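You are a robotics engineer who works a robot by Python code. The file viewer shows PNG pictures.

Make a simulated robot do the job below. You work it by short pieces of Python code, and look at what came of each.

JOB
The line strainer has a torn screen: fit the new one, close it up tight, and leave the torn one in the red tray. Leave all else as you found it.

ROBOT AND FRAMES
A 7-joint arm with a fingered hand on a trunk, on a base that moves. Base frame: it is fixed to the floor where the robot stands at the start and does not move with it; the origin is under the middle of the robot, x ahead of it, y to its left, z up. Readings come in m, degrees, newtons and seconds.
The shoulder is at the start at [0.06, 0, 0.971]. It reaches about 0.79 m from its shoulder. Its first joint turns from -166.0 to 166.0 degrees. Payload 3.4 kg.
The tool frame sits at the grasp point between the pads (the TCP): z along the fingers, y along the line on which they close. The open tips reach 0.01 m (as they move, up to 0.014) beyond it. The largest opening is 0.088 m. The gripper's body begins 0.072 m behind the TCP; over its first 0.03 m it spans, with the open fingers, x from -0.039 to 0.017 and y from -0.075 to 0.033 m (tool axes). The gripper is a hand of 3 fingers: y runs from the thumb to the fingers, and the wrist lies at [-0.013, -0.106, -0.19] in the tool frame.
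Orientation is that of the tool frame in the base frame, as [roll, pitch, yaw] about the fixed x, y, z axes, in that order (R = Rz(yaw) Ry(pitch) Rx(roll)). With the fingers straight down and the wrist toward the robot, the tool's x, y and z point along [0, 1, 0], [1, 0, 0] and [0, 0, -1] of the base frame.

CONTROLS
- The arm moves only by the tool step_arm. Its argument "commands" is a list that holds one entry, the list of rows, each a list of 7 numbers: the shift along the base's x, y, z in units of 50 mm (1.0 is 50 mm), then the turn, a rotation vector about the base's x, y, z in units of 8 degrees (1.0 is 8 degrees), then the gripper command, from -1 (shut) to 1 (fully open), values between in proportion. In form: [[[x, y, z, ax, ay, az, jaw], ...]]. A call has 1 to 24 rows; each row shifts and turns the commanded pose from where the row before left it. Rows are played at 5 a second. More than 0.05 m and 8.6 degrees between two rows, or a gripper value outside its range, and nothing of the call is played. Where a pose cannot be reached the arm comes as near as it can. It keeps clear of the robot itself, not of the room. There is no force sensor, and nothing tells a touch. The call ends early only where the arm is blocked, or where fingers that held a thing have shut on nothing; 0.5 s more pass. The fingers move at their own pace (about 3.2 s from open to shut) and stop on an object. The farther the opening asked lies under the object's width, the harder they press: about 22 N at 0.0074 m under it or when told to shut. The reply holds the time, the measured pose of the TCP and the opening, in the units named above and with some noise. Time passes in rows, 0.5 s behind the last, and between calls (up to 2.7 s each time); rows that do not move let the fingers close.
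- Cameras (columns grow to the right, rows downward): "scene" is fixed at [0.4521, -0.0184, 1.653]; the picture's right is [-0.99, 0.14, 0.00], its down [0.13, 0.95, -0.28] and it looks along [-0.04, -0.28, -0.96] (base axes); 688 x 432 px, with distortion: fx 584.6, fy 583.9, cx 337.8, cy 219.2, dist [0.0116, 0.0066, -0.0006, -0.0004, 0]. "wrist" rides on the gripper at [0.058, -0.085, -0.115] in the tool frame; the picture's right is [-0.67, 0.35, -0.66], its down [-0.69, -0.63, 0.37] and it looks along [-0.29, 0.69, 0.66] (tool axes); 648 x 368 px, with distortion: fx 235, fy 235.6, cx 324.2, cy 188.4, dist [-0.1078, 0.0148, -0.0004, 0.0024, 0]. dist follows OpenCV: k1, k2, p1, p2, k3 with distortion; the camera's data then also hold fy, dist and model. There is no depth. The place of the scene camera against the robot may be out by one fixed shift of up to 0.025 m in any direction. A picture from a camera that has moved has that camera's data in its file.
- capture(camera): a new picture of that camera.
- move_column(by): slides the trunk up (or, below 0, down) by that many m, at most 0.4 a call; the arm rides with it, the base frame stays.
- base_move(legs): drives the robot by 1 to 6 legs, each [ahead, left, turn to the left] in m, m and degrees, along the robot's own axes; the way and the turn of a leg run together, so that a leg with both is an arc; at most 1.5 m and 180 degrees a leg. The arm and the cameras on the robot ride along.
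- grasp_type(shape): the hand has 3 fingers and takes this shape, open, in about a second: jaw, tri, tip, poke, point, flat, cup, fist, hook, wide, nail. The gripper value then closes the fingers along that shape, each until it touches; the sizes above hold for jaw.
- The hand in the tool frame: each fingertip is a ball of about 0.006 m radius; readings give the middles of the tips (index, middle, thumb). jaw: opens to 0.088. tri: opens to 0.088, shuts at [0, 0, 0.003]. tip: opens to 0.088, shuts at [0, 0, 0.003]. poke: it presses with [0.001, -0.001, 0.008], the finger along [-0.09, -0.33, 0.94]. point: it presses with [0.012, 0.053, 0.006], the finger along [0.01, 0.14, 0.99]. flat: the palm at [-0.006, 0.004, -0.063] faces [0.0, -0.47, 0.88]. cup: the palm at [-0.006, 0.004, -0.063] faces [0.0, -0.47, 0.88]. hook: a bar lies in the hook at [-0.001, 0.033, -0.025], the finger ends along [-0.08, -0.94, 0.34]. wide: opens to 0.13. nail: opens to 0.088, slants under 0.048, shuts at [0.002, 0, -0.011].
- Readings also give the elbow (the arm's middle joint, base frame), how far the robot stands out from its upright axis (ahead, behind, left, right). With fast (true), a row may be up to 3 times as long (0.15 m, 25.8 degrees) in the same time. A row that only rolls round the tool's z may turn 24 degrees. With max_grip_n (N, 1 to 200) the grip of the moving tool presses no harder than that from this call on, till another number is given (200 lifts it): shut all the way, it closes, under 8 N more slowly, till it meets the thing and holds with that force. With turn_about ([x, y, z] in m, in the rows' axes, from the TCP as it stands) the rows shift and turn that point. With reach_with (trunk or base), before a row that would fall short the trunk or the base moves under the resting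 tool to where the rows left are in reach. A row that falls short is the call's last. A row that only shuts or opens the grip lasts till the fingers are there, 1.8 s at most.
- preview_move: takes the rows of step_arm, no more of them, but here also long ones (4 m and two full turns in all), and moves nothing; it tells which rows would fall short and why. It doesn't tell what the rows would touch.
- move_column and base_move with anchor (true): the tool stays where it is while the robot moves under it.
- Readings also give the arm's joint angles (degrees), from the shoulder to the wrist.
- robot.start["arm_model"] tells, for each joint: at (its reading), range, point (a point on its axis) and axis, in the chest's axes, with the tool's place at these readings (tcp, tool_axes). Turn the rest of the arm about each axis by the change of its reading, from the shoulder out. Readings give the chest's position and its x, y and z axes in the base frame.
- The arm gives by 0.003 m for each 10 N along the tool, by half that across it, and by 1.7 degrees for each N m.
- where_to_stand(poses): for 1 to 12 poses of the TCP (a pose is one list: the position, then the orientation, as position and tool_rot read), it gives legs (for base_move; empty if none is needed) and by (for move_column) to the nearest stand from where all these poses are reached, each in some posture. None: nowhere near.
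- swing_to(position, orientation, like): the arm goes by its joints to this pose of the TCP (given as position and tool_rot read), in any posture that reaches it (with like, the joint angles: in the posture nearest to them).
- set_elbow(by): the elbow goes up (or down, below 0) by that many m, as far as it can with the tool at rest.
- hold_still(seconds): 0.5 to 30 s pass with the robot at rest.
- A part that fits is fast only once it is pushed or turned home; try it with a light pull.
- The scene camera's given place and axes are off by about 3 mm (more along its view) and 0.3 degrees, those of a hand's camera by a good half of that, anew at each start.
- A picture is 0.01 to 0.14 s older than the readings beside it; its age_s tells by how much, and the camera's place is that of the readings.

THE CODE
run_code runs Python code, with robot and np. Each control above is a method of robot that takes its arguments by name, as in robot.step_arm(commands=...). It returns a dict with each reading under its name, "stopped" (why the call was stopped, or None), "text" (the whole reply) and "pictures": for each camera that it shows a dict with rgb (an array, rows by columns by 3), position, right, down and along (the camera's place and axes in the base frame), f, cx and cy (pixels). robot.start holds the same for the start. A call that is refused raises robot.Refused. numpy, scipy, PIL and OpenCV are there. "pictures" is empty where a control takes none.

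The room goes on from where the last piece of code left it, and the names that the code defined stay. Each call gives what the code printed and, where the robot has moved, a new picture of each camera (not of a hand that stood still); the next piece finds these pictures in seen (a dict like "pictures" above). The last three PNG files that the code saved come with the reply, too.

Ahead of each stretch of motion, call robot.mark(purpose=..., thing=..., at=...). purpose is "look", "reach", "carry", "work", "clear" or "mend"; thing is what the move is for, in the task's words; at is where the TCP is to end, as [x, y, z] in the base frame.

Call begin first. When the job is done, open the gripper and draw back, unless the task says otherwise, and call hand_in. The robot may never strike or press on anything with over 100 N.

Request:
begin()

```text
The code runs in /workdir/runs/start0.
t: 0.0
position: [0.237, -0.3254, 1.0633]
tool_rot: [-180.0, 0.0, 90.0]
opening: 0.0879
shape: jaw
fingertips: [[0.0056, 0.0488, 0.0027], [-0.0084, 0.051, 0.0029], [0.0004, -0.0499, 0.0015]]
joint angles: [80.1, 0.0, 2.2, 92.2, 36.6, 81.0, -81.6]
elbow: [0.0689, -0.0336, 1.2311]
trunk travel left (down, up): [-0.444, 0.146]
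robot x, y, heading: [-0.0019, -0.0022, -0.1]
stands out: [0.302, 0.245, 0.237, 0.378]
chest position: [-0.0016, 0.0009, 0.9705]
chest axes: [[1.0, 0.0, 0.0008], [0.0, 1.0, -0.0001], [-0.0008, 0.0001, 1.0]]
at 0 s; pictures: scene, wrist
```

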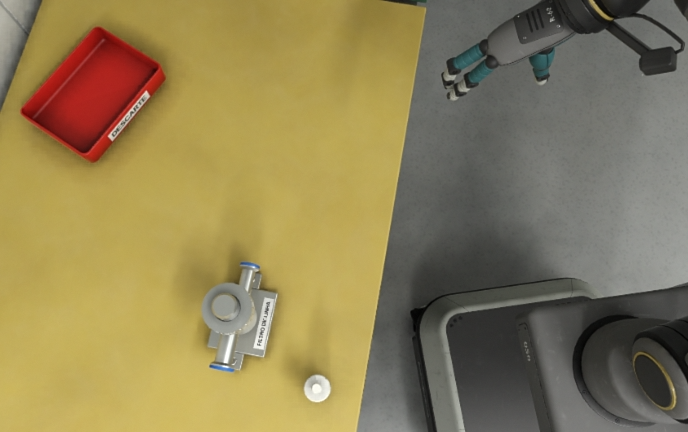

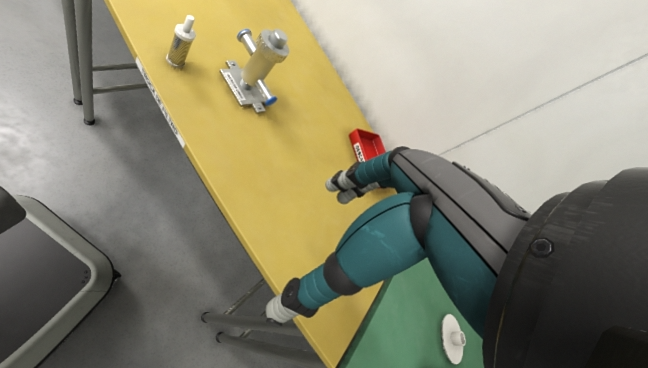

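```python
import cv2
from PIL import Image
S=robot.start
print({k:v for k,v in S.items() if k not in('pictures','text')})
for k,p in S['pictures'].items(): print(k,{a:b for a,b in p.items() if a!='rgb'})
def crop(p,box,s,name):
    im=Image.fromarray(p['rgb'] if isinstance(p,dict) else p).crop(box); im=im.resize((im.width*s,im.height*s),Image.BICUBIC); im.save(name)
crop(S['pictures']['scene'],(180,240,360,420),6,'a.png')
crop(S['pictures']['wrist'],(150,0,310,130),7,'b.png')
```

```text
{'stopped': None, 't': 0.0, 'position': [0.237, -0.3254, 1.0633], 'tool_rot': [-180.0, 0.0, 90.0], 'opening': 0.0879, 'shape': 'jaw', 'fingertips': [[0.0056, 0.0488, 0.0027], [-0.0084, 0.051, 0.0029], [0.0004, -0.0499, 0.0015]], 'joint angles': [80.1, 0.0, 2.2, 92.2, 36.6, 81.0, -81.6], 'elbow': [0.0689, -0.0336, 1.2311], 'trunk travel left (down, up)': [-0.444, 0.146], 'robot x, y, heading': [-0.0019, -0.0022, -0.1], 'stands out': [0.302, 0.245, 0.237, 0.378], 'chest position': [-0.0016, 0.0009, 0.9705], 'chest axes': [[1.0, 0.0, 0.0008], [0.0, 1.0, -0.0001], [-0.0008, 0.0001, 1.0]], 'arm_model': {'at': [80.08, -0.03, 2.22, 92.21, 36.57, 80.98, -81.56], 'range': [[-164.0, 164.0], [-84.0, 118.0], [-147.0, 147.0], [2.0, 147.0], [-164.0, 164.0], [-115.0, 115.0], [-172.0, 172.0]], 'point': [[0.0606, -0.0001, -0.1532], [0.0608, -0.0001, 0.0003], [0.0608, 0.0, 0.0784], [0.0681, -0.0335, 0.2607], [0.0893, -0.1318, 0.2911], [0.1337, -0.3382, 0.283], [0.1758, -0.3382, 0.2271]], 'axis': [[-0.0008, 0.0001, -1.0], [0.985, 0.1723, -0.0007], [0.0007, 0.0004, 1.0], [0.9776, 0.2103, -0.0008], [0.2101, -0.9769, -0.0382], [0.7904, 0.1467, 0.5947], [0.6012, 0.0, -0.7991]], 'slides': [False, False, False, False, False, False, False], 'tcp': [0.2395, -0.3255, 0.0932], 'tool_axes': [[0.0, 1.0, 0.0], [1.0, 0.0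, -0.0008], [-0.0008, 0.0, -1.0]]}}
scene {'position': array([ 0.4521, -0.0184,  1.653 ]), 'right': array([-0.9902,  0.1397,  0.    ]), 'down': array([ 0.1342,  0.9511, -0.2781]), 'along': array([-0.0388, -0.2754, -0.9606]), 'f': 584.6, 'cx': 337.8, 'cy': 219.2, 'fy': 583.9, 'dist': array([ 0.0116,  0.0066, -0.0006, -0.0004,  0.    ]), 'model': 'radial', 'age_s': 0.131}
wrist {'position': array([ 0.1525, -0.2674,  1.1791]), 'right': array([ 0.3489, -0.6691,  0.6561]), 'down': array([-0.6284, -0.6866, -0.3658]), 'along': array([ 0.6953, -0.2846, -0.66  ]), 'f': 235.0, 'cx': 324.2, 'cy': 188.4, 'fy': 235.6, 'dist': array([-0.1078,  0.0148, -0.0004,  0.0024,  0.    ]), 'model': 'radial', 'age_s': 0.119}
at 0 s; pictures: a.png, b.png
```

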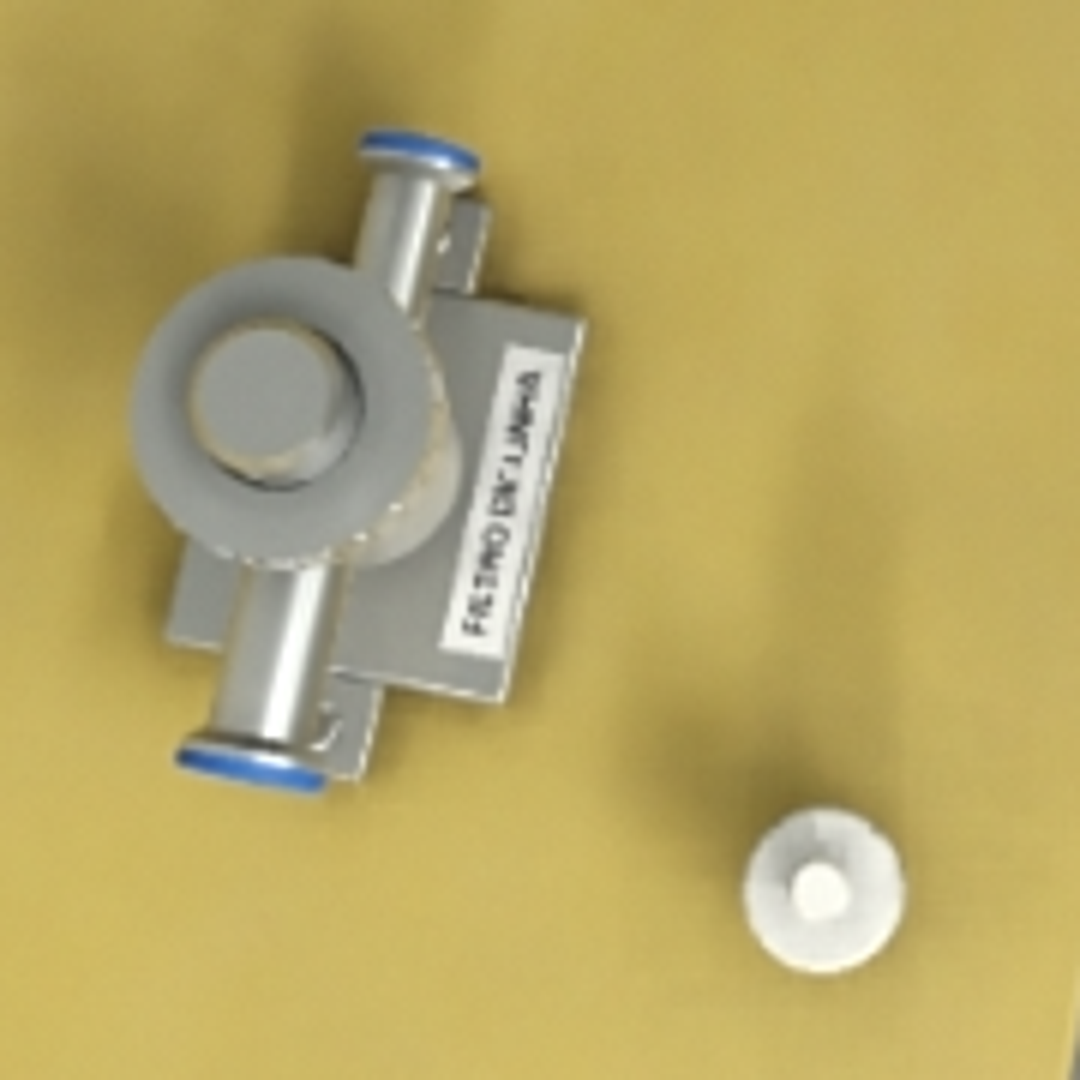

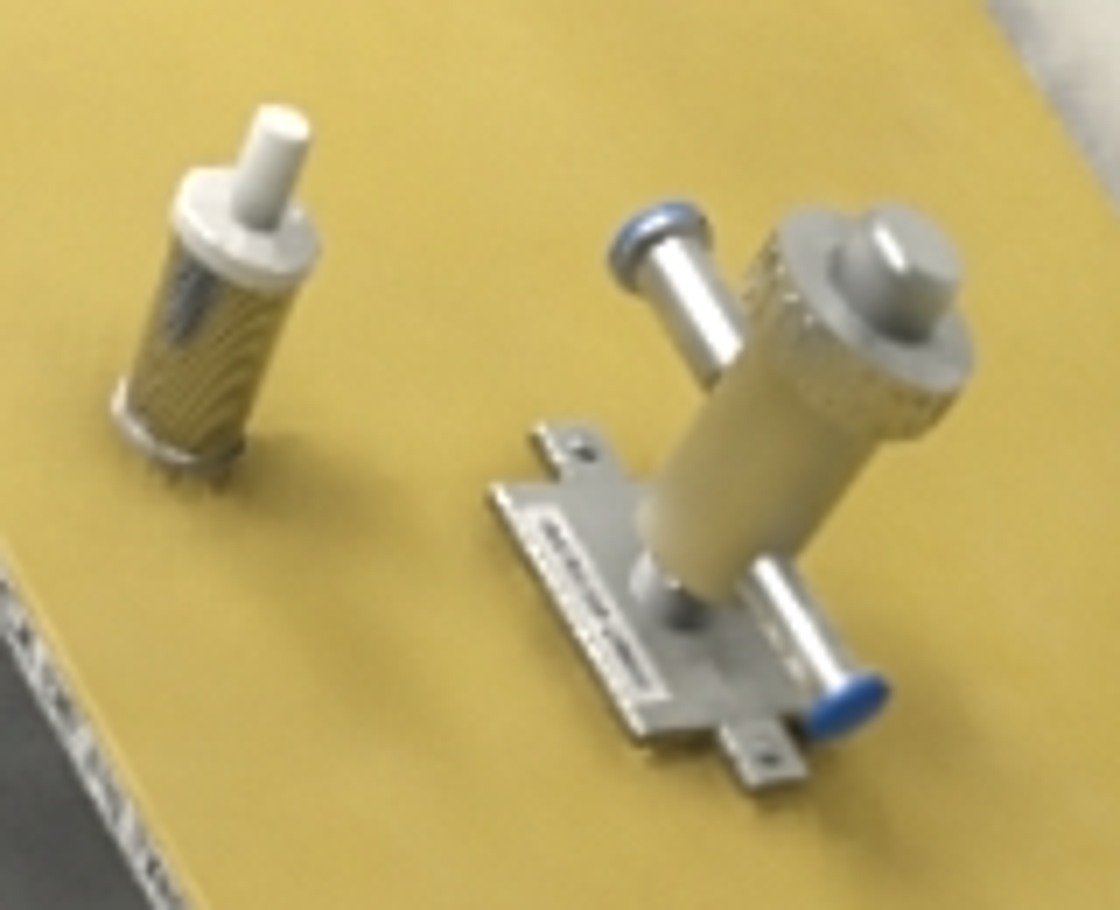

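```python
from scipy.spatial.transform import Rotation as Rot
from scipy.optimize import least_squares
np.set_printoptions(precision=4,suppress=True)
def K(p): return np.array([[p['f'],0,p['cx']],[0,p['fy'],p['cy']],[0,0,1.]])
def Rc(p): return np.array([p['right'],p['down'],p['along']])
def ray(p,uv):
    n=cv2.undistortPointsIter(np.array([[uv]],float),K(p),np.array(p['dist']),None,None,(3,100,1e-9))[0,0]
    d=Rc(p).T@np.array([n[0],n[1],1]); return np.array(p['position']),d/np.linalg.norm(d)
def proj(p,X):
    X=np.atleast_2d(np.array(X,float)); c=(X-p['position'])@Rc(p).T
    return cv2.projectPoints(c,np.zeros(3),np.zeros(3),K(p),np.array(p['dist']))[0][:,0]
def atz(p,uv,z):
    o,d=ray(p,uv); return o+d*(z-o[2])/d[2]
def tri(obs):
    A=np.zeros((3,3));b=np.zeros(3);rs=[ray(p,uv) for p,uv in obs]
    for o,d in rs:
        M=np.eye(3)-np.outer(d,d);A+=M;b+=M@o
    X=np.linalg.solve(A,b); return X,[np.linalg.norm(np.cross(X-o,d)) for o,d in rs]
def avg(cam,n=6):
    ps=[robot.capture(camera=cam)['pictures'][cam] for i in range(n)]
    p=dict(ps[0]); p['rgb']=np.mean([q['rgb'].astype(float) for q in ps],0).round().astype(np.uint8)
    for k in('position','right','down','along'): p[k]=np.mean([q[k] for q in ps],0)
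    return p
s0=avg('scene',4);w0=avg('wrist',4)
def sp(x,y,b=(180,240),s=6): return ((x+.5)/s-.5+b[0],(y+.5)/s-.5+b[1])
def wp(x,y): return sp(x,y,(150,0),7)
for n,a,b in [('knob',(265,394),(915,243)),('stem',(820,892),(283,122)),('platecorner1',(503,700),(492,488)),('pc2',(585,320),(643,738)),('blue far',(420,148),(848,708)),('disc',(824,890),(248,215)),('captop',(287,410),(874,300)),('ear',(360,780),(537,428))]:
    print(n,tri([(s0,sp(*a)),(w0,wp(*b))]))
crop(w0,(100,0,420,200),4,'a.png');crop(s0,(0,0,200,190),5,'b.png');crop(w0,(120,40,200,160),8,'c.png')
```

```text
knob (array([ 0.5739, -0.1347,  0.9633]), [np.float64(0.004671541300886829), np.float64(0.004671541300886793)])
stem (array([ 0.4814, -0.0268,  0.9138]), [np.float64(0.005717578927342245), np.float64(0.0057175789273423375)])
platecorner1 (array([ 0.5509, -0.0797,  0.8207]), [np.float64(0.005158440647469422), np.float64(0.005158440647469458)])
pc2 (array([ 0.522 , -0.1653,  0.8215]), [np.float64(0.005423788796734588), np.float64(0.0054237887967345895)])
blue far (array([ 0.5509, -0.2018,  0.8624]), [np.float64(0.0038924076798027263), np.float64(0.0038924076798027905)])
disc (array([ 0.4812, -0.0269,  0.8868]), [np.float64(0.005358404808689163), np.float64(0.005358404808689113)])
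captop (array([ 0.5733, -0.1344,  0.9438]), [np.float64(0.0050427359354606295), np.float64(0.005042735935460694)])
ear (array([ 0.5856, -0.067 ,  0.8203]), [np.float64(0.005679477015690453), np.float64(0.00567947701569032)])
at 0 s; pictures: a.png, b.png, c.png
```

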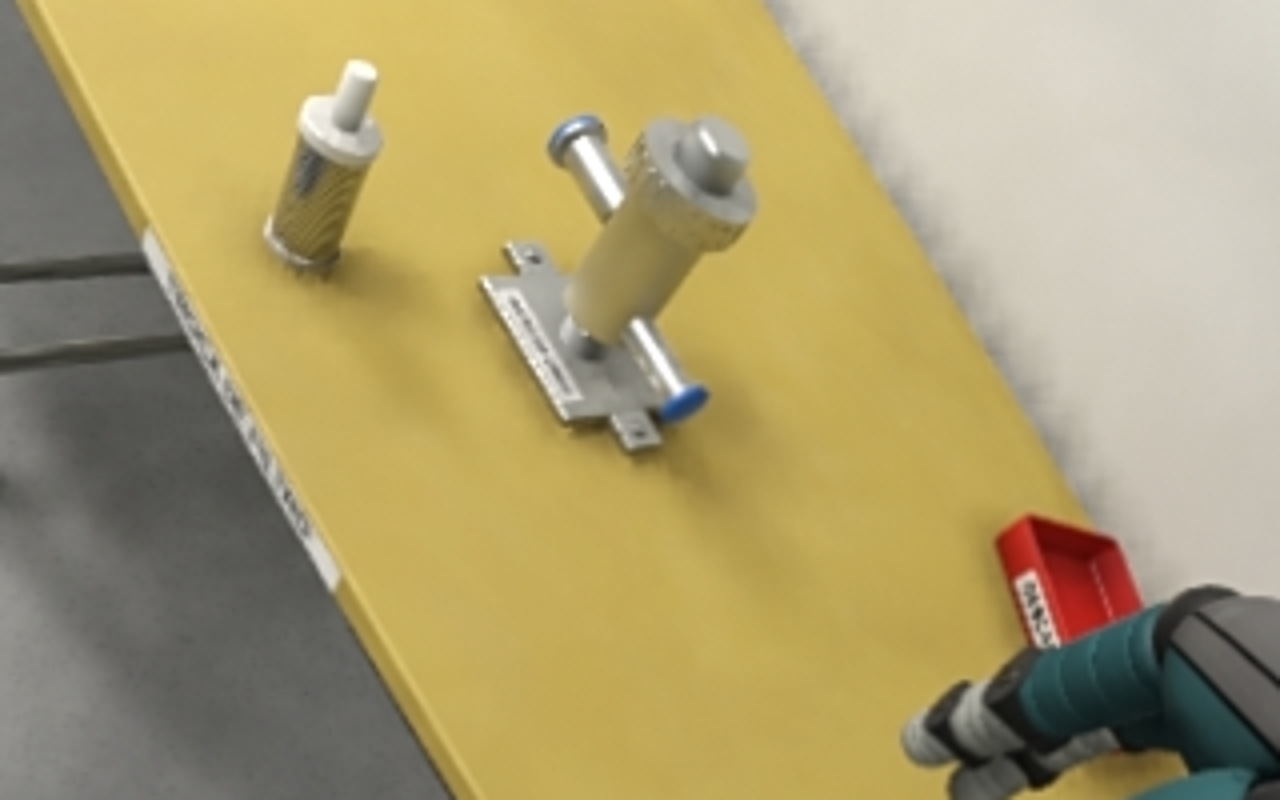

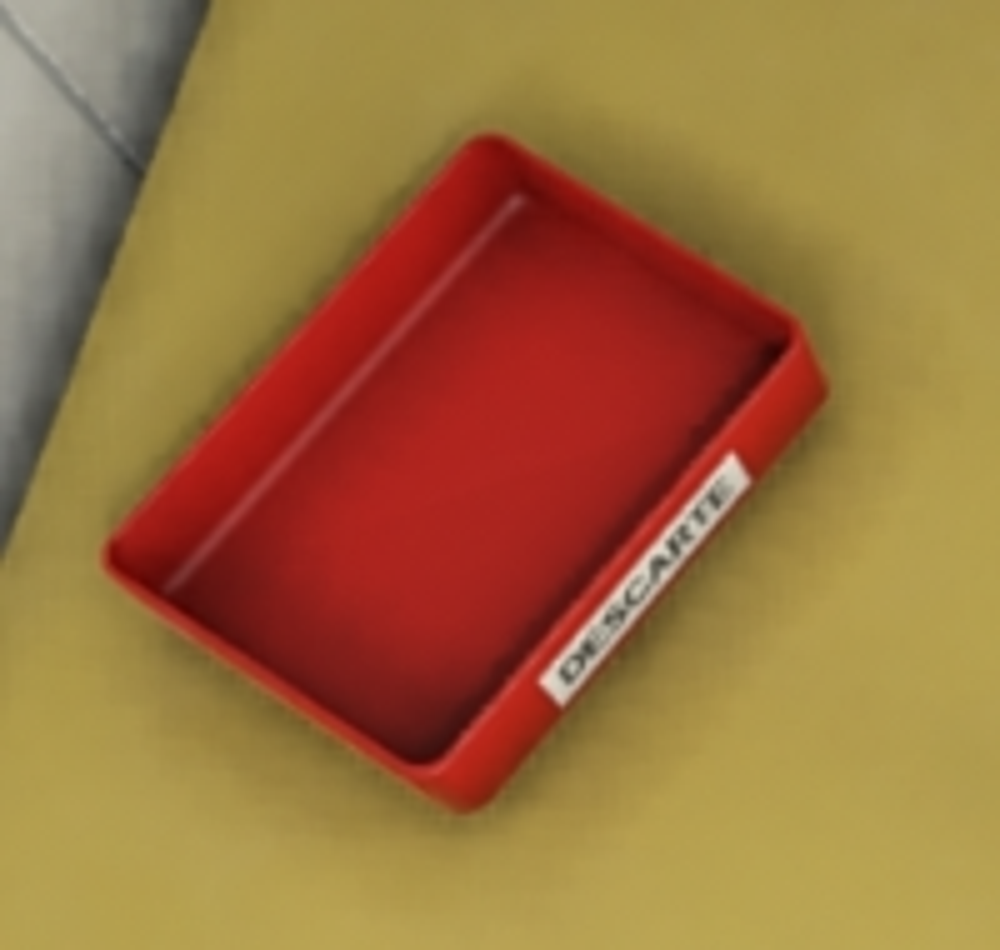

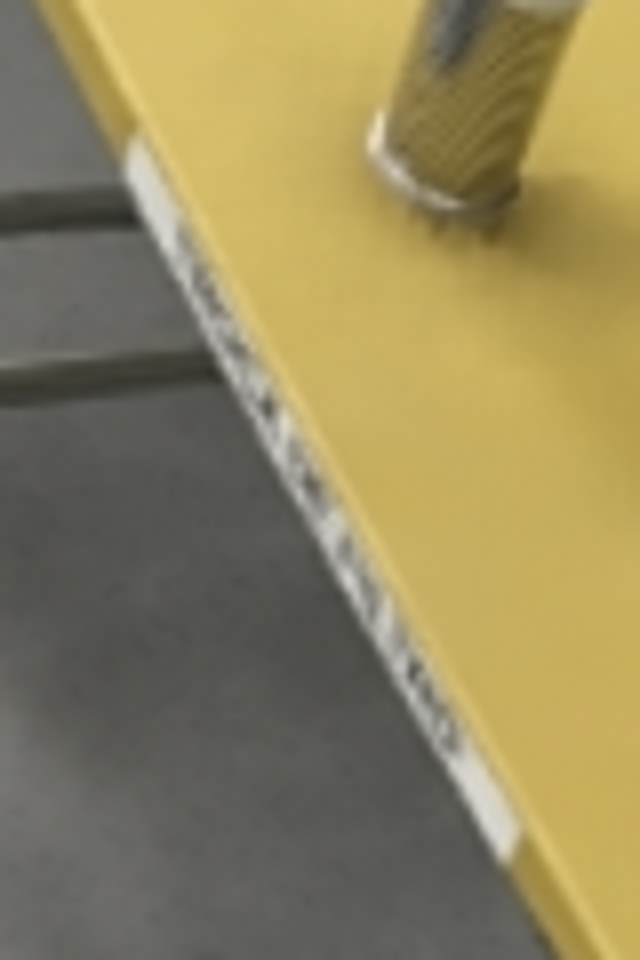

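```python
def Rt(r): return Rot.from_euler('xyz',r['tool_rot'],degrees=True).as_matrix()
def tips(r): return np.array(r['position'])+np.array(r['fingertips'])@Rt(r).T
def mark_img(p,pts,box,s,name,col=(255,0,0),r=2):
    im=np.array(Image.fromarray(p['rgb']).crop(box).resize(((box[2]-box[0])*s,(box[3]-box[1])*s),Image.BICUBIC))
    for u,v in proj(p,pts):
        cv2.circle(im,(int(round((u-box[0]+.5)*s-.5)),int(round((v-box[1]+.5)*s-.5))),r,col,-1)
    Image.fromarray(im).save(name)
mark_img(s0,tips(S),(430,20,570,120),8,'a.png',r=4)
mark_img(w0,tips(S),(250,140,420,340),5,'b.png',r=4)
for uv in [(490,135),(800,320),(432,778),(102,560)]: print(atz(s0,sp(*uv,(0,0),5),0.85))
for uv in [(520,197),(830,392),(468,815),(165,595)]: print(atz(s0,sp(*uv,(0,0),5),0.815))
for uv in [(426,8),(357,431),(392,220)]: print(atz(s0,uv,0.815))
AM=S['arm_model']; q0=np.array(AM['at']); QR=np.array(AM['range']); AP=np.array(AM['point']); AA=np.array(AM['axis']); AA/=np.linalg.norm(AA,axis=1)[:,None]
def fk(q):
    R=np.eye(3);t=np.zeros(3);pts=[]
    for i in range(7):
        pts.append(R@AP[i]+t)
        Ri=Rot.from_rotvec(AA[i]*np.radians(q[i]-q0[i])).as_matrix()
        t=t+R@(AP[i]-Ri@AP[i]);R=R@Ri
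    return R@np.array(AM['tcp'])+t,R@np.array(AM['tool_axes']).T,np.array(pts)
print(fk(q0)); print(fk(np.zeros(7)))
```

```text
[ 0.7496 -0.6139  0.85  ]
[ 0.6572 -0.5351  0.85  ]
[ 0.773  -0.3975  0.85  ]
[ 0.8688 -0.4819  0.85  ]
[ 0.7537 -0.6153  0.815 ]
[ 0.6582 -0.5303  0.815 ]
[ 0.7764 -0.4003  0.815 ]
[ 0.8676 -0.4874  0.815 ]
[ 0.2219 -0.6005  0.815 ]
[0.4342 0.0399 0.815 ]
[ 0.3384 -0.2461  0.815 ]
(array([ 0.2395, -0.3255,  0.0932]), array([[ 0.    ,  1.    , -0.0008],
       [ 1.    ,  0.    ,  0.    ],
       [ 0.    , -0.0008, -1.    ]]), array([[ 0.0606, -0.0001, -0.1532],
       [ 0.0608, -0.0001,  0.0003],
       [ 0.0608,  0.    ,  0.0784],
       [ 0.0681, -0.0335,  0.2607],
       [ 0.0893, -0.1318,  0.2911],
       [ 0.1337, -0.3382,  0.283 ],
       [ 0.1758, -0.3382,  0.2271]]))
(array([0.0909, 0.0125, 0.7865]), array([[ 0.0001, -0.7982,  0.6023],
       [ 1.    , -0.0001, -0.0002],
       [ 0.0002,  0.6023,  0.7982]]), array([[ 0.0606, -0.0001, -0.1532],
       [ 0.0607, -0.    ,  0.0003],
       [ 0.0607, -0.0001,  0.0784],
       [ 0.0952, -0.0002,  0.2607],
       [ 0.061 , -0.0001,  0.36  ],
       [ 0.0612, -0.0002,  0.5713],
       [ 0.0613, -0.0001,  0.6413]]))
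at 0 s; pictures: a.png, b.png
```

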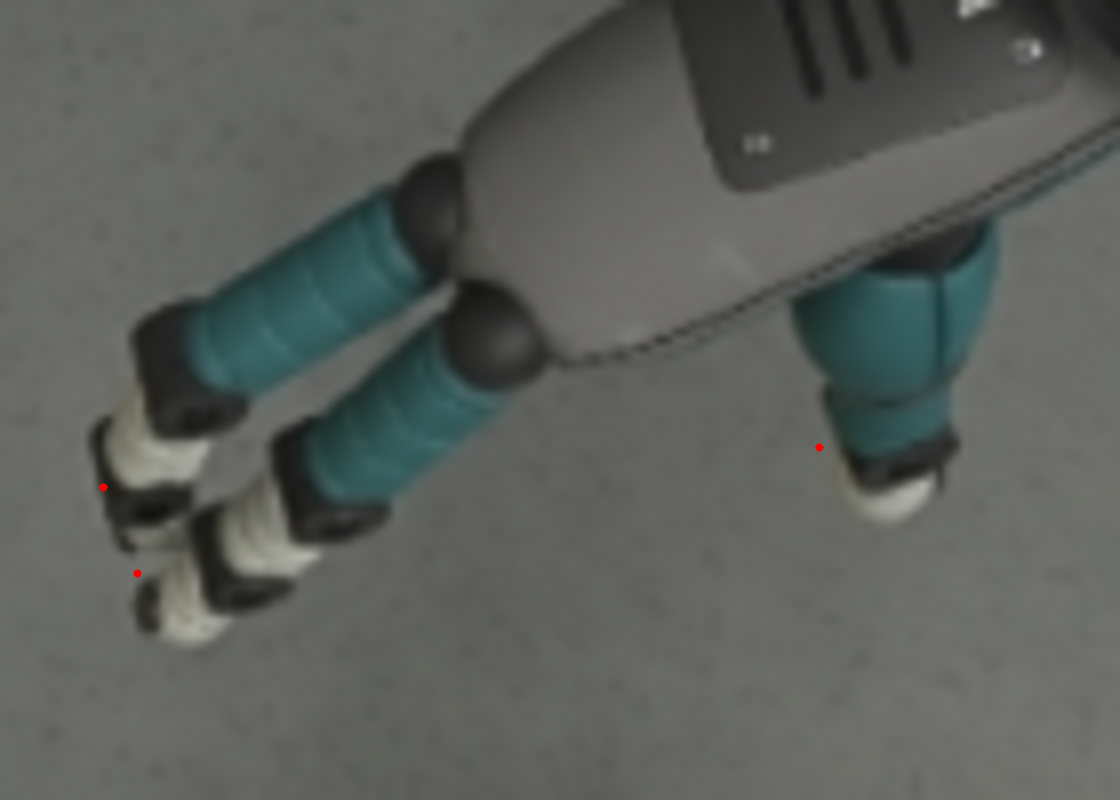

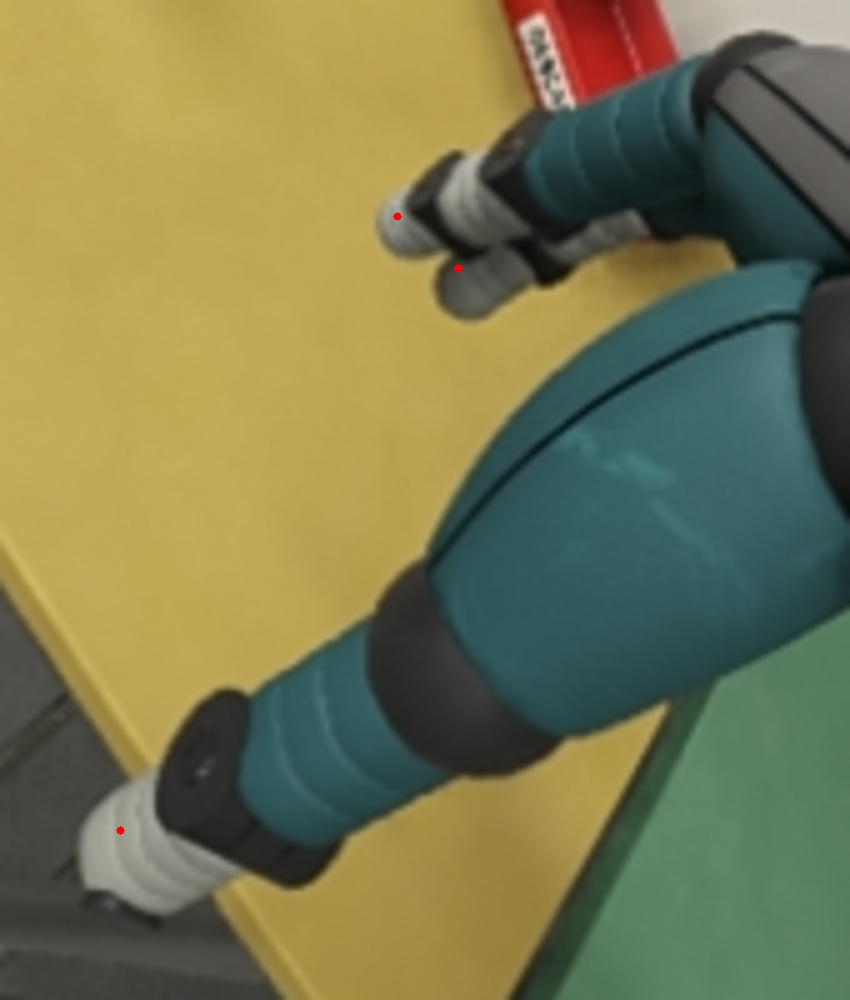

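```python
crop(s0,(380,240,688,432),4,'a.png')
for z in(0.25,0.3,0.35): print(z,[atz(s0,uv,z) for uv in [(413,310),(428,431),(500,287),(575,279)]])
for z in(0.55,0.64,0.7): print(z,[atz(s0,uv,z) for uv in [(530,310),(553,431),(660,290),(580,365)]])
print(proj(s0,[[0.06,0,0.971],[0.06,0,0.817],[0.06,0,0.7],[0.06,0,0.64]]))
def Rdown(yaw): return Rot.from_euler('xyz',[180,0,yaw],degrees=True).as_matrix()
poses=[[0.578,-0.138,0.935,180,0,y] for y in(-40,20,90,150,210)]+[[0.485,-0.03,0.90,180,0,90],[0.76,-0.48,0.91,180,0,65],[0.578,-0.138,1.05,180,0,90]]
print(robot.where_to_stand(poses=poses)['text'])
rs=[robot.capture(camera='wrist') for i in range(6)]
print(rs[0].keys())
for r in rs: print(r.get('position'),r.get('tool_rot'),r['pictures']['wrist']['position'],r['pictures']['wrist']['along'])
print(rs[0]['text'])
```

```text
0.25 [array([ 0.249 , -0.1715,  0.25  ]), array([0.2633, 0.1015, 0.25  ]), array([ 0.0313, -0.1968,  0.25  ]), array([-0.1525, -0.1907,  0.25  ])]
0.3 [array([ 0.2563, -0.166 ,  0.3   ]), array([0.2701, 0.0973, 0.3   ]), array([ 0.0463, -0.1904,  0.3   ]), array([-0.1309, -0.1846,  0.3   ])]
0.35 [array([ 0.2635, -0.1606,  0.35  ]), array([0.2768, 0.093 , 0.35  ]), array([ 0.0613, -0.1841,  0.35  ]), array([-0.1094, -0.1784,  0.35  ])]
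0.55 [array([ 0.075 , -0.1082,  0.55  ]), array([0.0844, 0.1064, 0.55  ]), array([-0.1763, -0.1111,  0.55  ]), array([0.008 , 0.0024, 0.55  ])]
0.64 [array([ 0.1058, -0.1009,  0.64  ]), array([0.1144, 0.0962, 0.64  ]), array([-0.125 , -0.1036,  0.64  ]), array([0.0442, 0.0007, 0.64  ])]
0.7 [array([ 0.1263, -0.096 ,  0.7   ]), array([0.1344, 0.0894, 0.7   ]), array([-0.0908, -0.0985,  0.7   ]), array([ 0.0684, -0.0005,  0.7   ])]
[[682.8342 355.3701]
 [619.6019 361.275 ]
 [585.2116 364.5178]
 [570.6488 365.8969]]
legs: [[0.225, -0.225, 0.0]]
by: -0.1
dict_keys(['stopped', 'text', 'taken', 'pictures'])
None None [ 0.1525 -0.2674  1.1791] [ 0.6953 -0.2846 -0.66  ]
None None [ 0.1525 -0.2674  1.1791] [ 0.6953 -0.2846 -0.66  ]
None None [ 0.1525 -0.2674  1.1791] [ 0.6953 -0.2846 -0.66  ]
None None [ 0.1525 -0.2674  1.1791] [ 0.6953 -0.2846 -0.66  ]
None None [ 0.1525 -0.2674  1.1791] [ 0.6953 -0.2846 -0.66  ]
None None [ 0.1525 -0.2674  1.1791] [ 0.6953 -0.2846 -0.66  ]
taken
at 0 s; pictures: scene, wrist, a.png
```

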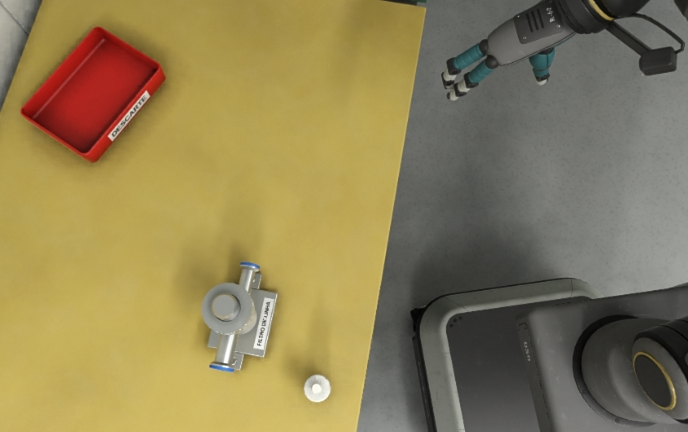

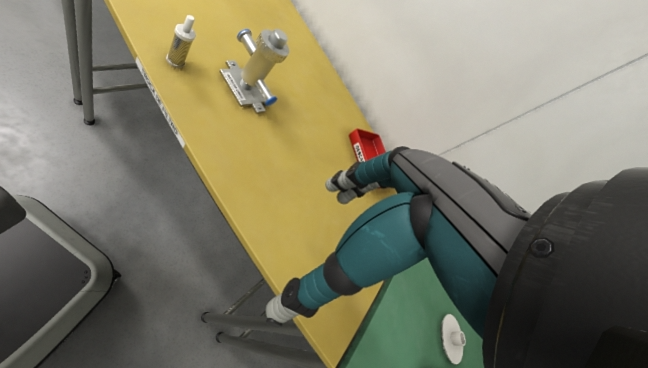

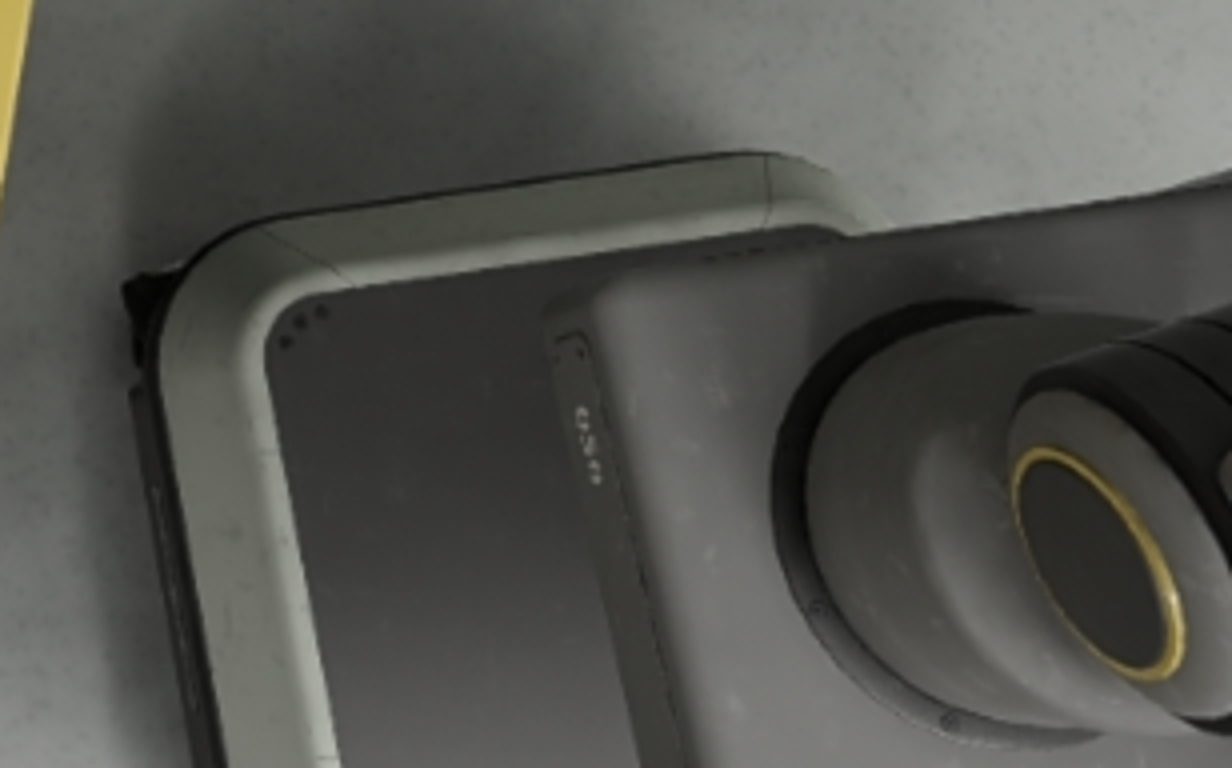

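```python
N=np.array([0.949,-0.315,0]);T=np.array([0.315,0.949,0])
for uv in [(204,318),(218,337),(90,123),(78,103)]:
    X=atz(w0,uv,0);print(X,X@N,X@T)
def fkJ(q):
    R=np.eye(3);t=np.zeros(3);P=[];A=[]
    for i in range(7):
        P.append(R@AP[i]+t);A.append(R@AA[i])
        Ri=cv2.Rodrigues(AA[i]*np.radians(q[i]-q0[i]))[0]
        t=t+R@(AP[i]-Ri@AP[i]);R=R@Ri
    p=R@np.array(AM['tcp'])+t;P=np.array(P);A=np.array(A)
    return p,R@np.array(AM['tool_axes']).T,np.vstack([np.cross(A,p-P).T,A.T])
def ik(q,p,R,n=40,ns=0.03):
    q=q.copy();mid=QR.mean(1);hr=(QR[:,1]-QR[:,0])/2
    for k in range(n):
        pp,RR,J=fkJ(q);e=np.r_[p-pp,0.3*cv2.Rodrigues(R@RR.T)[0].ravel()];J=J*np.array([1,1,1,.3,.3,.3])[:,None]
        Ji=J.T@np.linalg.inv(J@J.T+1e-5*np.eye(6));dq=Ji@e
        if k<5: dq+=(np.eye(7)-Ji@J)@(-ns*((q-mid)/hr)**5*3)
        elif np.linalg.norm(e)<1e-4: break
        q=np.clip(q+np.degrees(np.clip(dq,-.2,.2)),QR[:,0],QR[:,1])
    return q,np.linalg.norm(e)
def trial(n,t,h,dz,verbose=False):
    Rh=Rot.from_euler('z',h,degrees=True).as_matrix();C=n*N+t*T-Rh@[0.06,0,0]+[0,0,0.9705+dz]
    def go(q,p,y): return ik(q,Rh.T@(np.array(p)-C),Rh.T@Rdown(y))
    q=q0.copy();ps=C+Rh@np.array(AM['tcp']);pe=np.array([0.578,-0.138,0.935]);sh=n*N+t*T
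    yc=90+np.degrees(np.arctan2(*(pe-sh)[1::-1]))
    for a in np.linspace(0,1,12): q,e=go(q,ps+(pe-ps)*a,90+h+(yc-90-h)*a)
    out=[]
    for sg in(-1,1):
        qq=q.copy();mx=0
        for d in range(10,220,10):
            q2,e=go(qq,pe,yc+sg*d)
            if e>1e-3:break
            mx=max(mx,abs(q2-qq).max());qq=q2
            if verbose: print(round(yc+sg*d),qq.round())
        out+= [round(yc+sg*(d-10)),round(mx)]
    qq=q.copy()
    for a in np.linspace(0,1,12): qq,e=go(qq,pe+(np.array([0.755,-0.495,0.91])-pe)*a,yc+(65-yc)*a)
    return C[:2],round(yc),out,round(e,4),qq[3].round()
for n,t in[(0.22,-0.15),(0.24,-0.12),(0.24,-0.17)]:
    for dz in(0,0.05,0.1,0.14): print(n,t,dz,trial(n,t,-18,dz))
```

```text
[ 0.2791 -0.5741  0.    ] 0.4457471762952555 -0.4569205010672166
[ 0.2466 -0.6745  0.    ] 0.446478881773816 -0.5624240206924762
[0.6025 0.3703 0.    ] 0.4551107930840585 0.5412135254039832
[0.6302 0.478  0.    ] 0.44746191462168355 0.6521779762744973
0.22 -0.15 0 (array([ 0.1045, -0.1931]), 100, [-40, 13, 220, 15], np.float64(0.06), np.float64(37.0))
0.22 -0.15 0.05 (array([ 0.1045, -0.1931]), 100, [-50, 14, 240, 16], np.float64(0.0236), np.float64(43.0))
0.22 -0.15 0.1 (array([ 0.1045, -0.1931]), 100, [-70, 18, 240, 18], np.float64(0.0089), np.float64(47.0))
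0.22 -0.15 0.14 (array([ 0.1045, -0.1931]), 100, [-90, 37, 300, 28], np.float64(0.0), np.float64(47.0))
0.24 -0.12 0 (array([ 0.1329, -0.1709]), 98, [-52, 13, 258, 11], np.float64(0.0329), np.float64(47.0))
0.24 -0.12 0.05 (array([ 0.1329, -0.1709]), 98, [-72, 14, 298, 11], np.float64(0.0077), np.float64(53.0))
0.24 -0.12 0.1 (array([ 0.1329, -0.1709]), 98, [-92, 48, 298, 24], np.float64(0.0), np.float64(55.0))
0.24 -0.12 0.14 (array([ 0.1329, -0.1709]), 98, [-102, 9, 298, 9], np.float64(0.0), np.float64(56.0))
0.24 -0.17 0 (array([ 0.1171, -0.2184]), 104, [-36, 13, 224, 16], np.float64(0.0), np.float64(52.0))
0.24 -0.17 0.05 (array([ 0.1171, -0.2184]), 104, [-56, 14, 244, 13], np.float64(0.0), np.float64(57.0))
0.24 -0.17 0.1 (array([ 0.1171, -0.2184]), 104, [-76, 18, 244, 18], np.float64(0.0), np.float64(60.0))
0.24 -0.17 0.14 (array([ 0.1171, -0.2184]), 104, [-96, 40, 304, 29], np.float64(0.0), np.float64(60.0))
at 0 s; pictures: none, as the robot has not moved
```

```python
print(trial(0.235,-0.14,-18,0.09,True))
```

```text
90 [ 77. -17. 102. 131.  44.  12. -27.]
80 [ 70. -28.  96. 130.  47.  17. -15.]
70 [ 68. -41.  93. 128.  50.  24.  -3.]
60 [ 68. -52.  91. 125.  51.  32.  11.]
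50 [ 68. -60.  90. 122.  49.  39.  24.]
40 [ 70. -64.  90. 118.  45.  47.  37.]
30 [ 72. -67.  91. 113.  41.  53.  50.]
20 [ 75. -67.  92. 108.  37.  60.  62.]
10 [ 79. -67.  94. 103.  33.  67.  73.]
0 [ 83. -67.  96.  98.  31.  74.  83.]
-10 [ 88. -67.  99.  93.  29.  80.  92.]
-20 [ 92. -66. 101.  87.  29.  87. 101.]
-30 [ 97. -66. 103.  83.  29.  93. 109.]
-40 [102. -66. 105.  78.  31.  99. 118.]
-50 [106. -66. 107.  74.  33. 104. 127.]
-60 [110. -66. 109.  71.  36. 109. 135.]
-70 [114. -66. 110.  68.  39. 112. 144.]
-80 [117. -66. 112.  67.  43. 115. 153.]
-90 [120. -64. 116.  67.  45. 115. 163.]
110 [102.  -9. 122. 129.  63.  19. -70.]
120 [105. -13. 121. 127.  70.  29. -86.]
130 [106. -18. 118. 124.  73.  41. -97.]
140 [ 108.  -24.  116.  120.   75.   52. -105.]
150 [ 111.  -29.  116.  116.   75.   62. -113.]
160 [ 114.  -34.  116.  111.   75.   71. -119.]
170 [ 117.  -39.  117.  106.   74.   79. -126.]
180 [ 119.  -42.  118.  101.   72.   86. -132.]
190 [ 122.  -45.  119.   96.   70.   92. -138.]
200 [ 124.  -48.  120.   91.   67.   97. -144.]
210 [ 125.  -50.  122.   86.   63.  101. -150.]
220 [ 127.  -52.  124.   81.   59.  104. -156.]
230 [ 128.  -53.  126.   77.   55.  107. -162.]
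240 [ 128.  -54.  128.   73.   50.  109. -168.]
(array([ 0.1219, -0.1883]), 100, [-90, 19, 240, 24], np.float64(0.0), np.float64(55.0))
at 0 s; pictures: none, as the robot has not moved
```

```python
robot.mark(purpose='reach',thing='line strainer cap',at=[0.355,-0.53,1.153])
r=robot.move_column(by=0.09);print(r['text'])
w1=avg('wrist',3)
r=robot.base_move(legs=[[0.118,-0.205,0]]);print(r['text'])
w2=avg('wrist',3);s2=avg('scene',3);r2=r
```

```text
t: 1.7
position: [0.2376, -0.3261, 1.1532]
tool_rot: [179.9, 0.0, 90.0]
opening: 0.0878
shape: jaw
fingertips: [[0.0056, 0.0488, 0.0027], [-0.0084, 0.051, 0.0029], [0.0004, -0.0499, 0.0015]]
joint angles: [80.3, 0.0, 2.4, 92.2, 36.6, 81.0, -81.6]
elbow: [0.0646, -0.0344, 1.3174]
trunk travel left (down, up): [-0.534, 0.056]
robot x, y, heading: [-0.0019, -0.0022, -0.1]
stands out: [0.301, 0.245, 0.237, 0.378]
chest position: [-0.0002, -0.0006, 1.0604]
chest axes: [[1.0, 0.0, 0.0008], [0.0, 1.0, -0.0001], [-0.0008, 0.0001, 1.0]]
t: 3.7
position: [0.3548, -0.5304, 1.1535]
tool_rot: [179.9, 0.0, 89.9]
opening: 0.0878
shape: jaw
fingertips: [[0.0056, 0.0488, 0.0027], [-0.0084, 0.051, 0.0029], [0.0004, -0.0499, 0.0015]]
joint angles: [80.3, 0.0, 2.4, 92.2, 36.6, 81.0, -81.6]
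elbow: [0.1839, -0.2379, 1.3222]
trunk travel left (down, up): [-0.534, 0.056]
robot x, y, heading: [0.1168, -0.2054, 0.1]
stands out: [0.302, 0.275, 0.276, 0.378]
chest position: [0.1167, -0.2042, 1.0608]
chest axes: [[1.0, -0.0016, 0.0006], [0.0016, 1.0, 0.0001], [-0.0006, -0.0001, 1.0]]
at 4 s; pictures: scene, wrist
```

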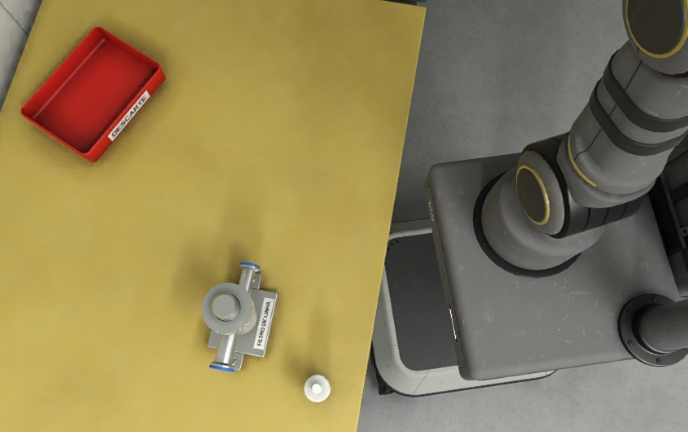

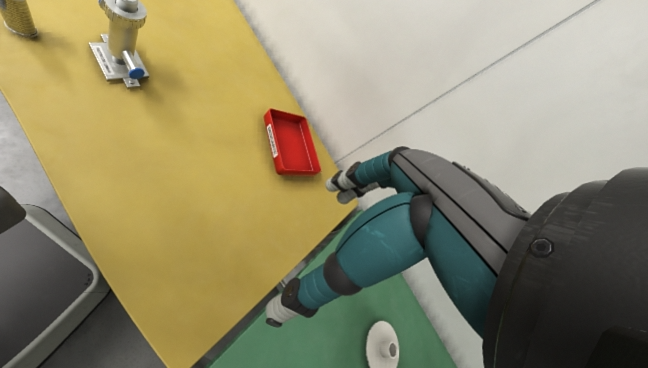

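```python
cur=dict(p=np.array(r['position']),R=Rdown(90.0),g=1.0);last=r
def rows_to(p0,R0,p1,R1,g0,g1=None,step=0.045,ang=8.0,n=None):
    d=np.array(p1)-p0;rv=Rot.from_matrix(R1@R0.T).as_rotvec(degrees=True)
    if n is None:n=int(max(1,np.ceil(np.linalg.norm(d)/step-1e-6),np.ceil(np.linalg.norm(rv)/ang-1e-6)))
    g1=g0 if g1 is None else g1
    return [[*(d/n/0.05),*(rv/n/8),g0+(g1-g0)*(i+1)/n] for i in range(n)]
def L(rows): return [[[float(v) for v in r] for r in rows]]
A=np.array([0.578,-0.138,1.0])
rows=rows_to(cur['p'],cur['R'],A,Rdown(-40),1,n=3)+[[0,0,-1.3,0,0,0,1]]+[[0,0,0,0,0,20/8,1]]*14
print(robot.preview_move(commands=L(rows))['text'])
crop(w2,(0,0,170,100),7,'a.png');crop(w1,(140,0,320,150),6,'b.png');crop(w2,(245,95,345,190),8,'c.png')
```

```text
every row is in reach
fingertips at the last pose, as now bent (base frame): [[0.534, -0.117, 0.934], [0.54, -0.105, 0.933], [0.622, -0.162, 0.935]]
at 4 s; pictures: scene, wrist, a.png, b.png, c.png
```

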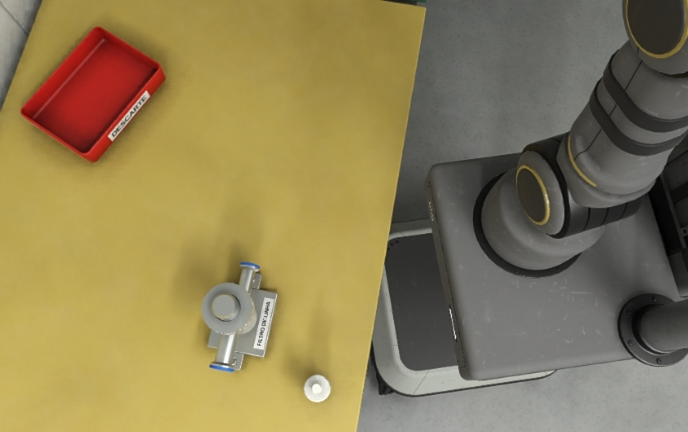

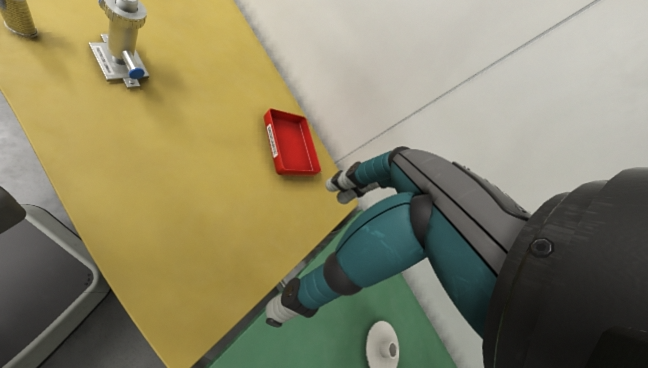

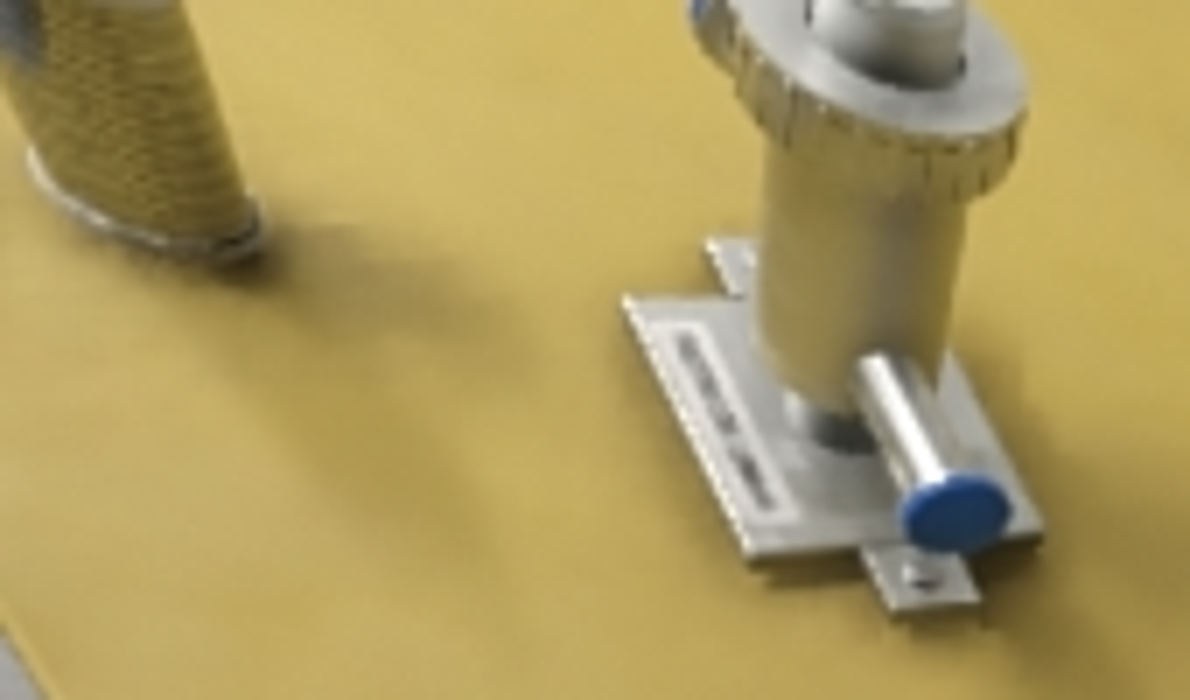

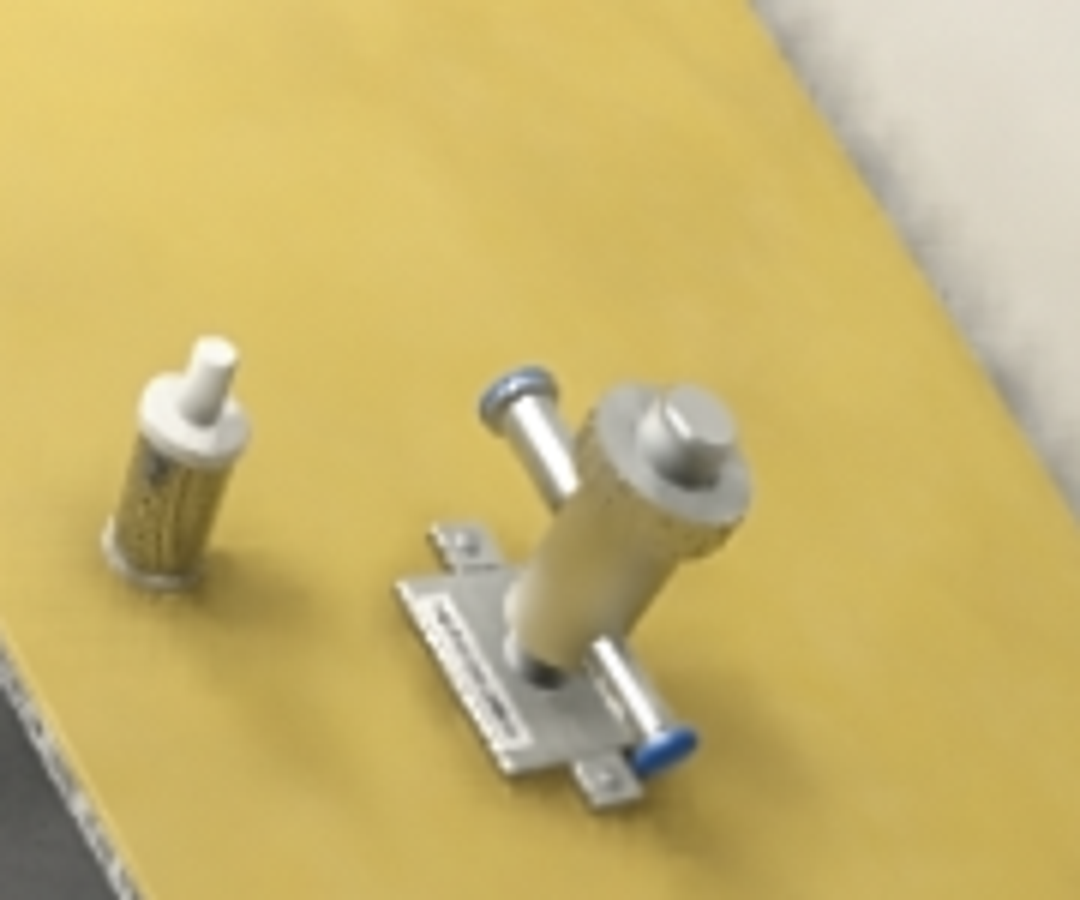

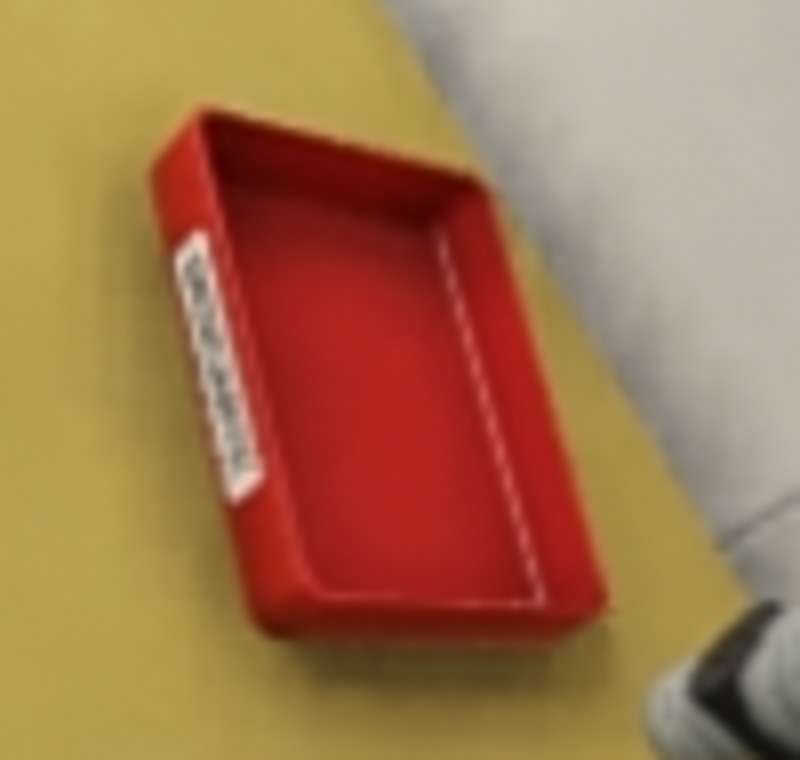

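```python
LOG=[]
def yaw_of(r):
    R=Rt(r);return np.degrees(np.arctan2(R[1,0],R[0,0]))
def show(r): print('t',r['t'],'pos',r['position'],'cmd',cur['p'],'rot',r['tool_rot'],'open',r['opening'],'q',r['joint angles'],'trunk',r['trunk travel left (down, up)'][1],'STOP' ,r['stopped'])
def play(rows,**kw):
    global last
    r=robot.step_arm(commands=L(rows),**kw)
    for w in rows:
        cur['p']=cur['p']+np.array(w[:3])*0.05;cur['R']=Rot.from_rotvec(np.array(w[3:6])*8,degrees=True).as_matrix()@cur['R'];cur['g']=w[6]
    last=r;LOG.append((dict(cur),r));show(r)
    if r['stopped']: print(r['text']); raise RuntimeError('stopped')
    return r
def path(*wps):
    p,R,g=cur['p'],cur['R'],cur['g'];rows=[]
    for w in wps:
        p1=np.array(w.get('p',p),float)+np.array(w.get('d',[0,0,0]));R1=Rdown(w['yaw']) if 'yaw' in w else w.get('R',R);g1=w.get('g',g)
        rows+=rows_to(p,R,p1,R1,g1 if w.get('now') else g,g1,step=w.get('step',0.045),ang=w.get('ang',8.0),n=w.get('n'));p,R,g=p1,R1,g1
    return rows
cur['p']=np.array([0.3550,-0.5303,1.1534])
robot.mark(purpose='reach',thing='line strainer cap',at=[0.578,-0.138,0.99])
r3=play(path(dict(p=[0.56,-0.17,1.04],yaw=15)));w3=avg('wrist',3);s3=avg('scene',2)
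r4=play(path(dict(p=[0.578,-0.138,0.99],yaw=-40)));w4=avg('wrist',3);s4=avg('scene',2)
crop(w3,(0,0,648,368),2,'a.png')
```

```text
t 7.1 pos [0.5615, -0.1702, 1.043] cmd [ 0.56 -0.17  1.04] rot [179.9, -0.2, 14.9] open 0.0878 q [95.5, -68.3, 73.7, 104.4, 36.1, 75.2, 51.4] trunk 0.056 STOP None
t 9.0 pos [0.5786, -0.1372, 0.9923] cmd [ 0.578 -0.138  0.99 ] rot [180.0, -0.1, -40.1] open 0.0878 q [120.1, -65.0, 97.8, 73.4, 30.3, 106.6, 113.1] trunk 0.056 STOP None
at 9 s; pictures: scene, wrist, a.png
```

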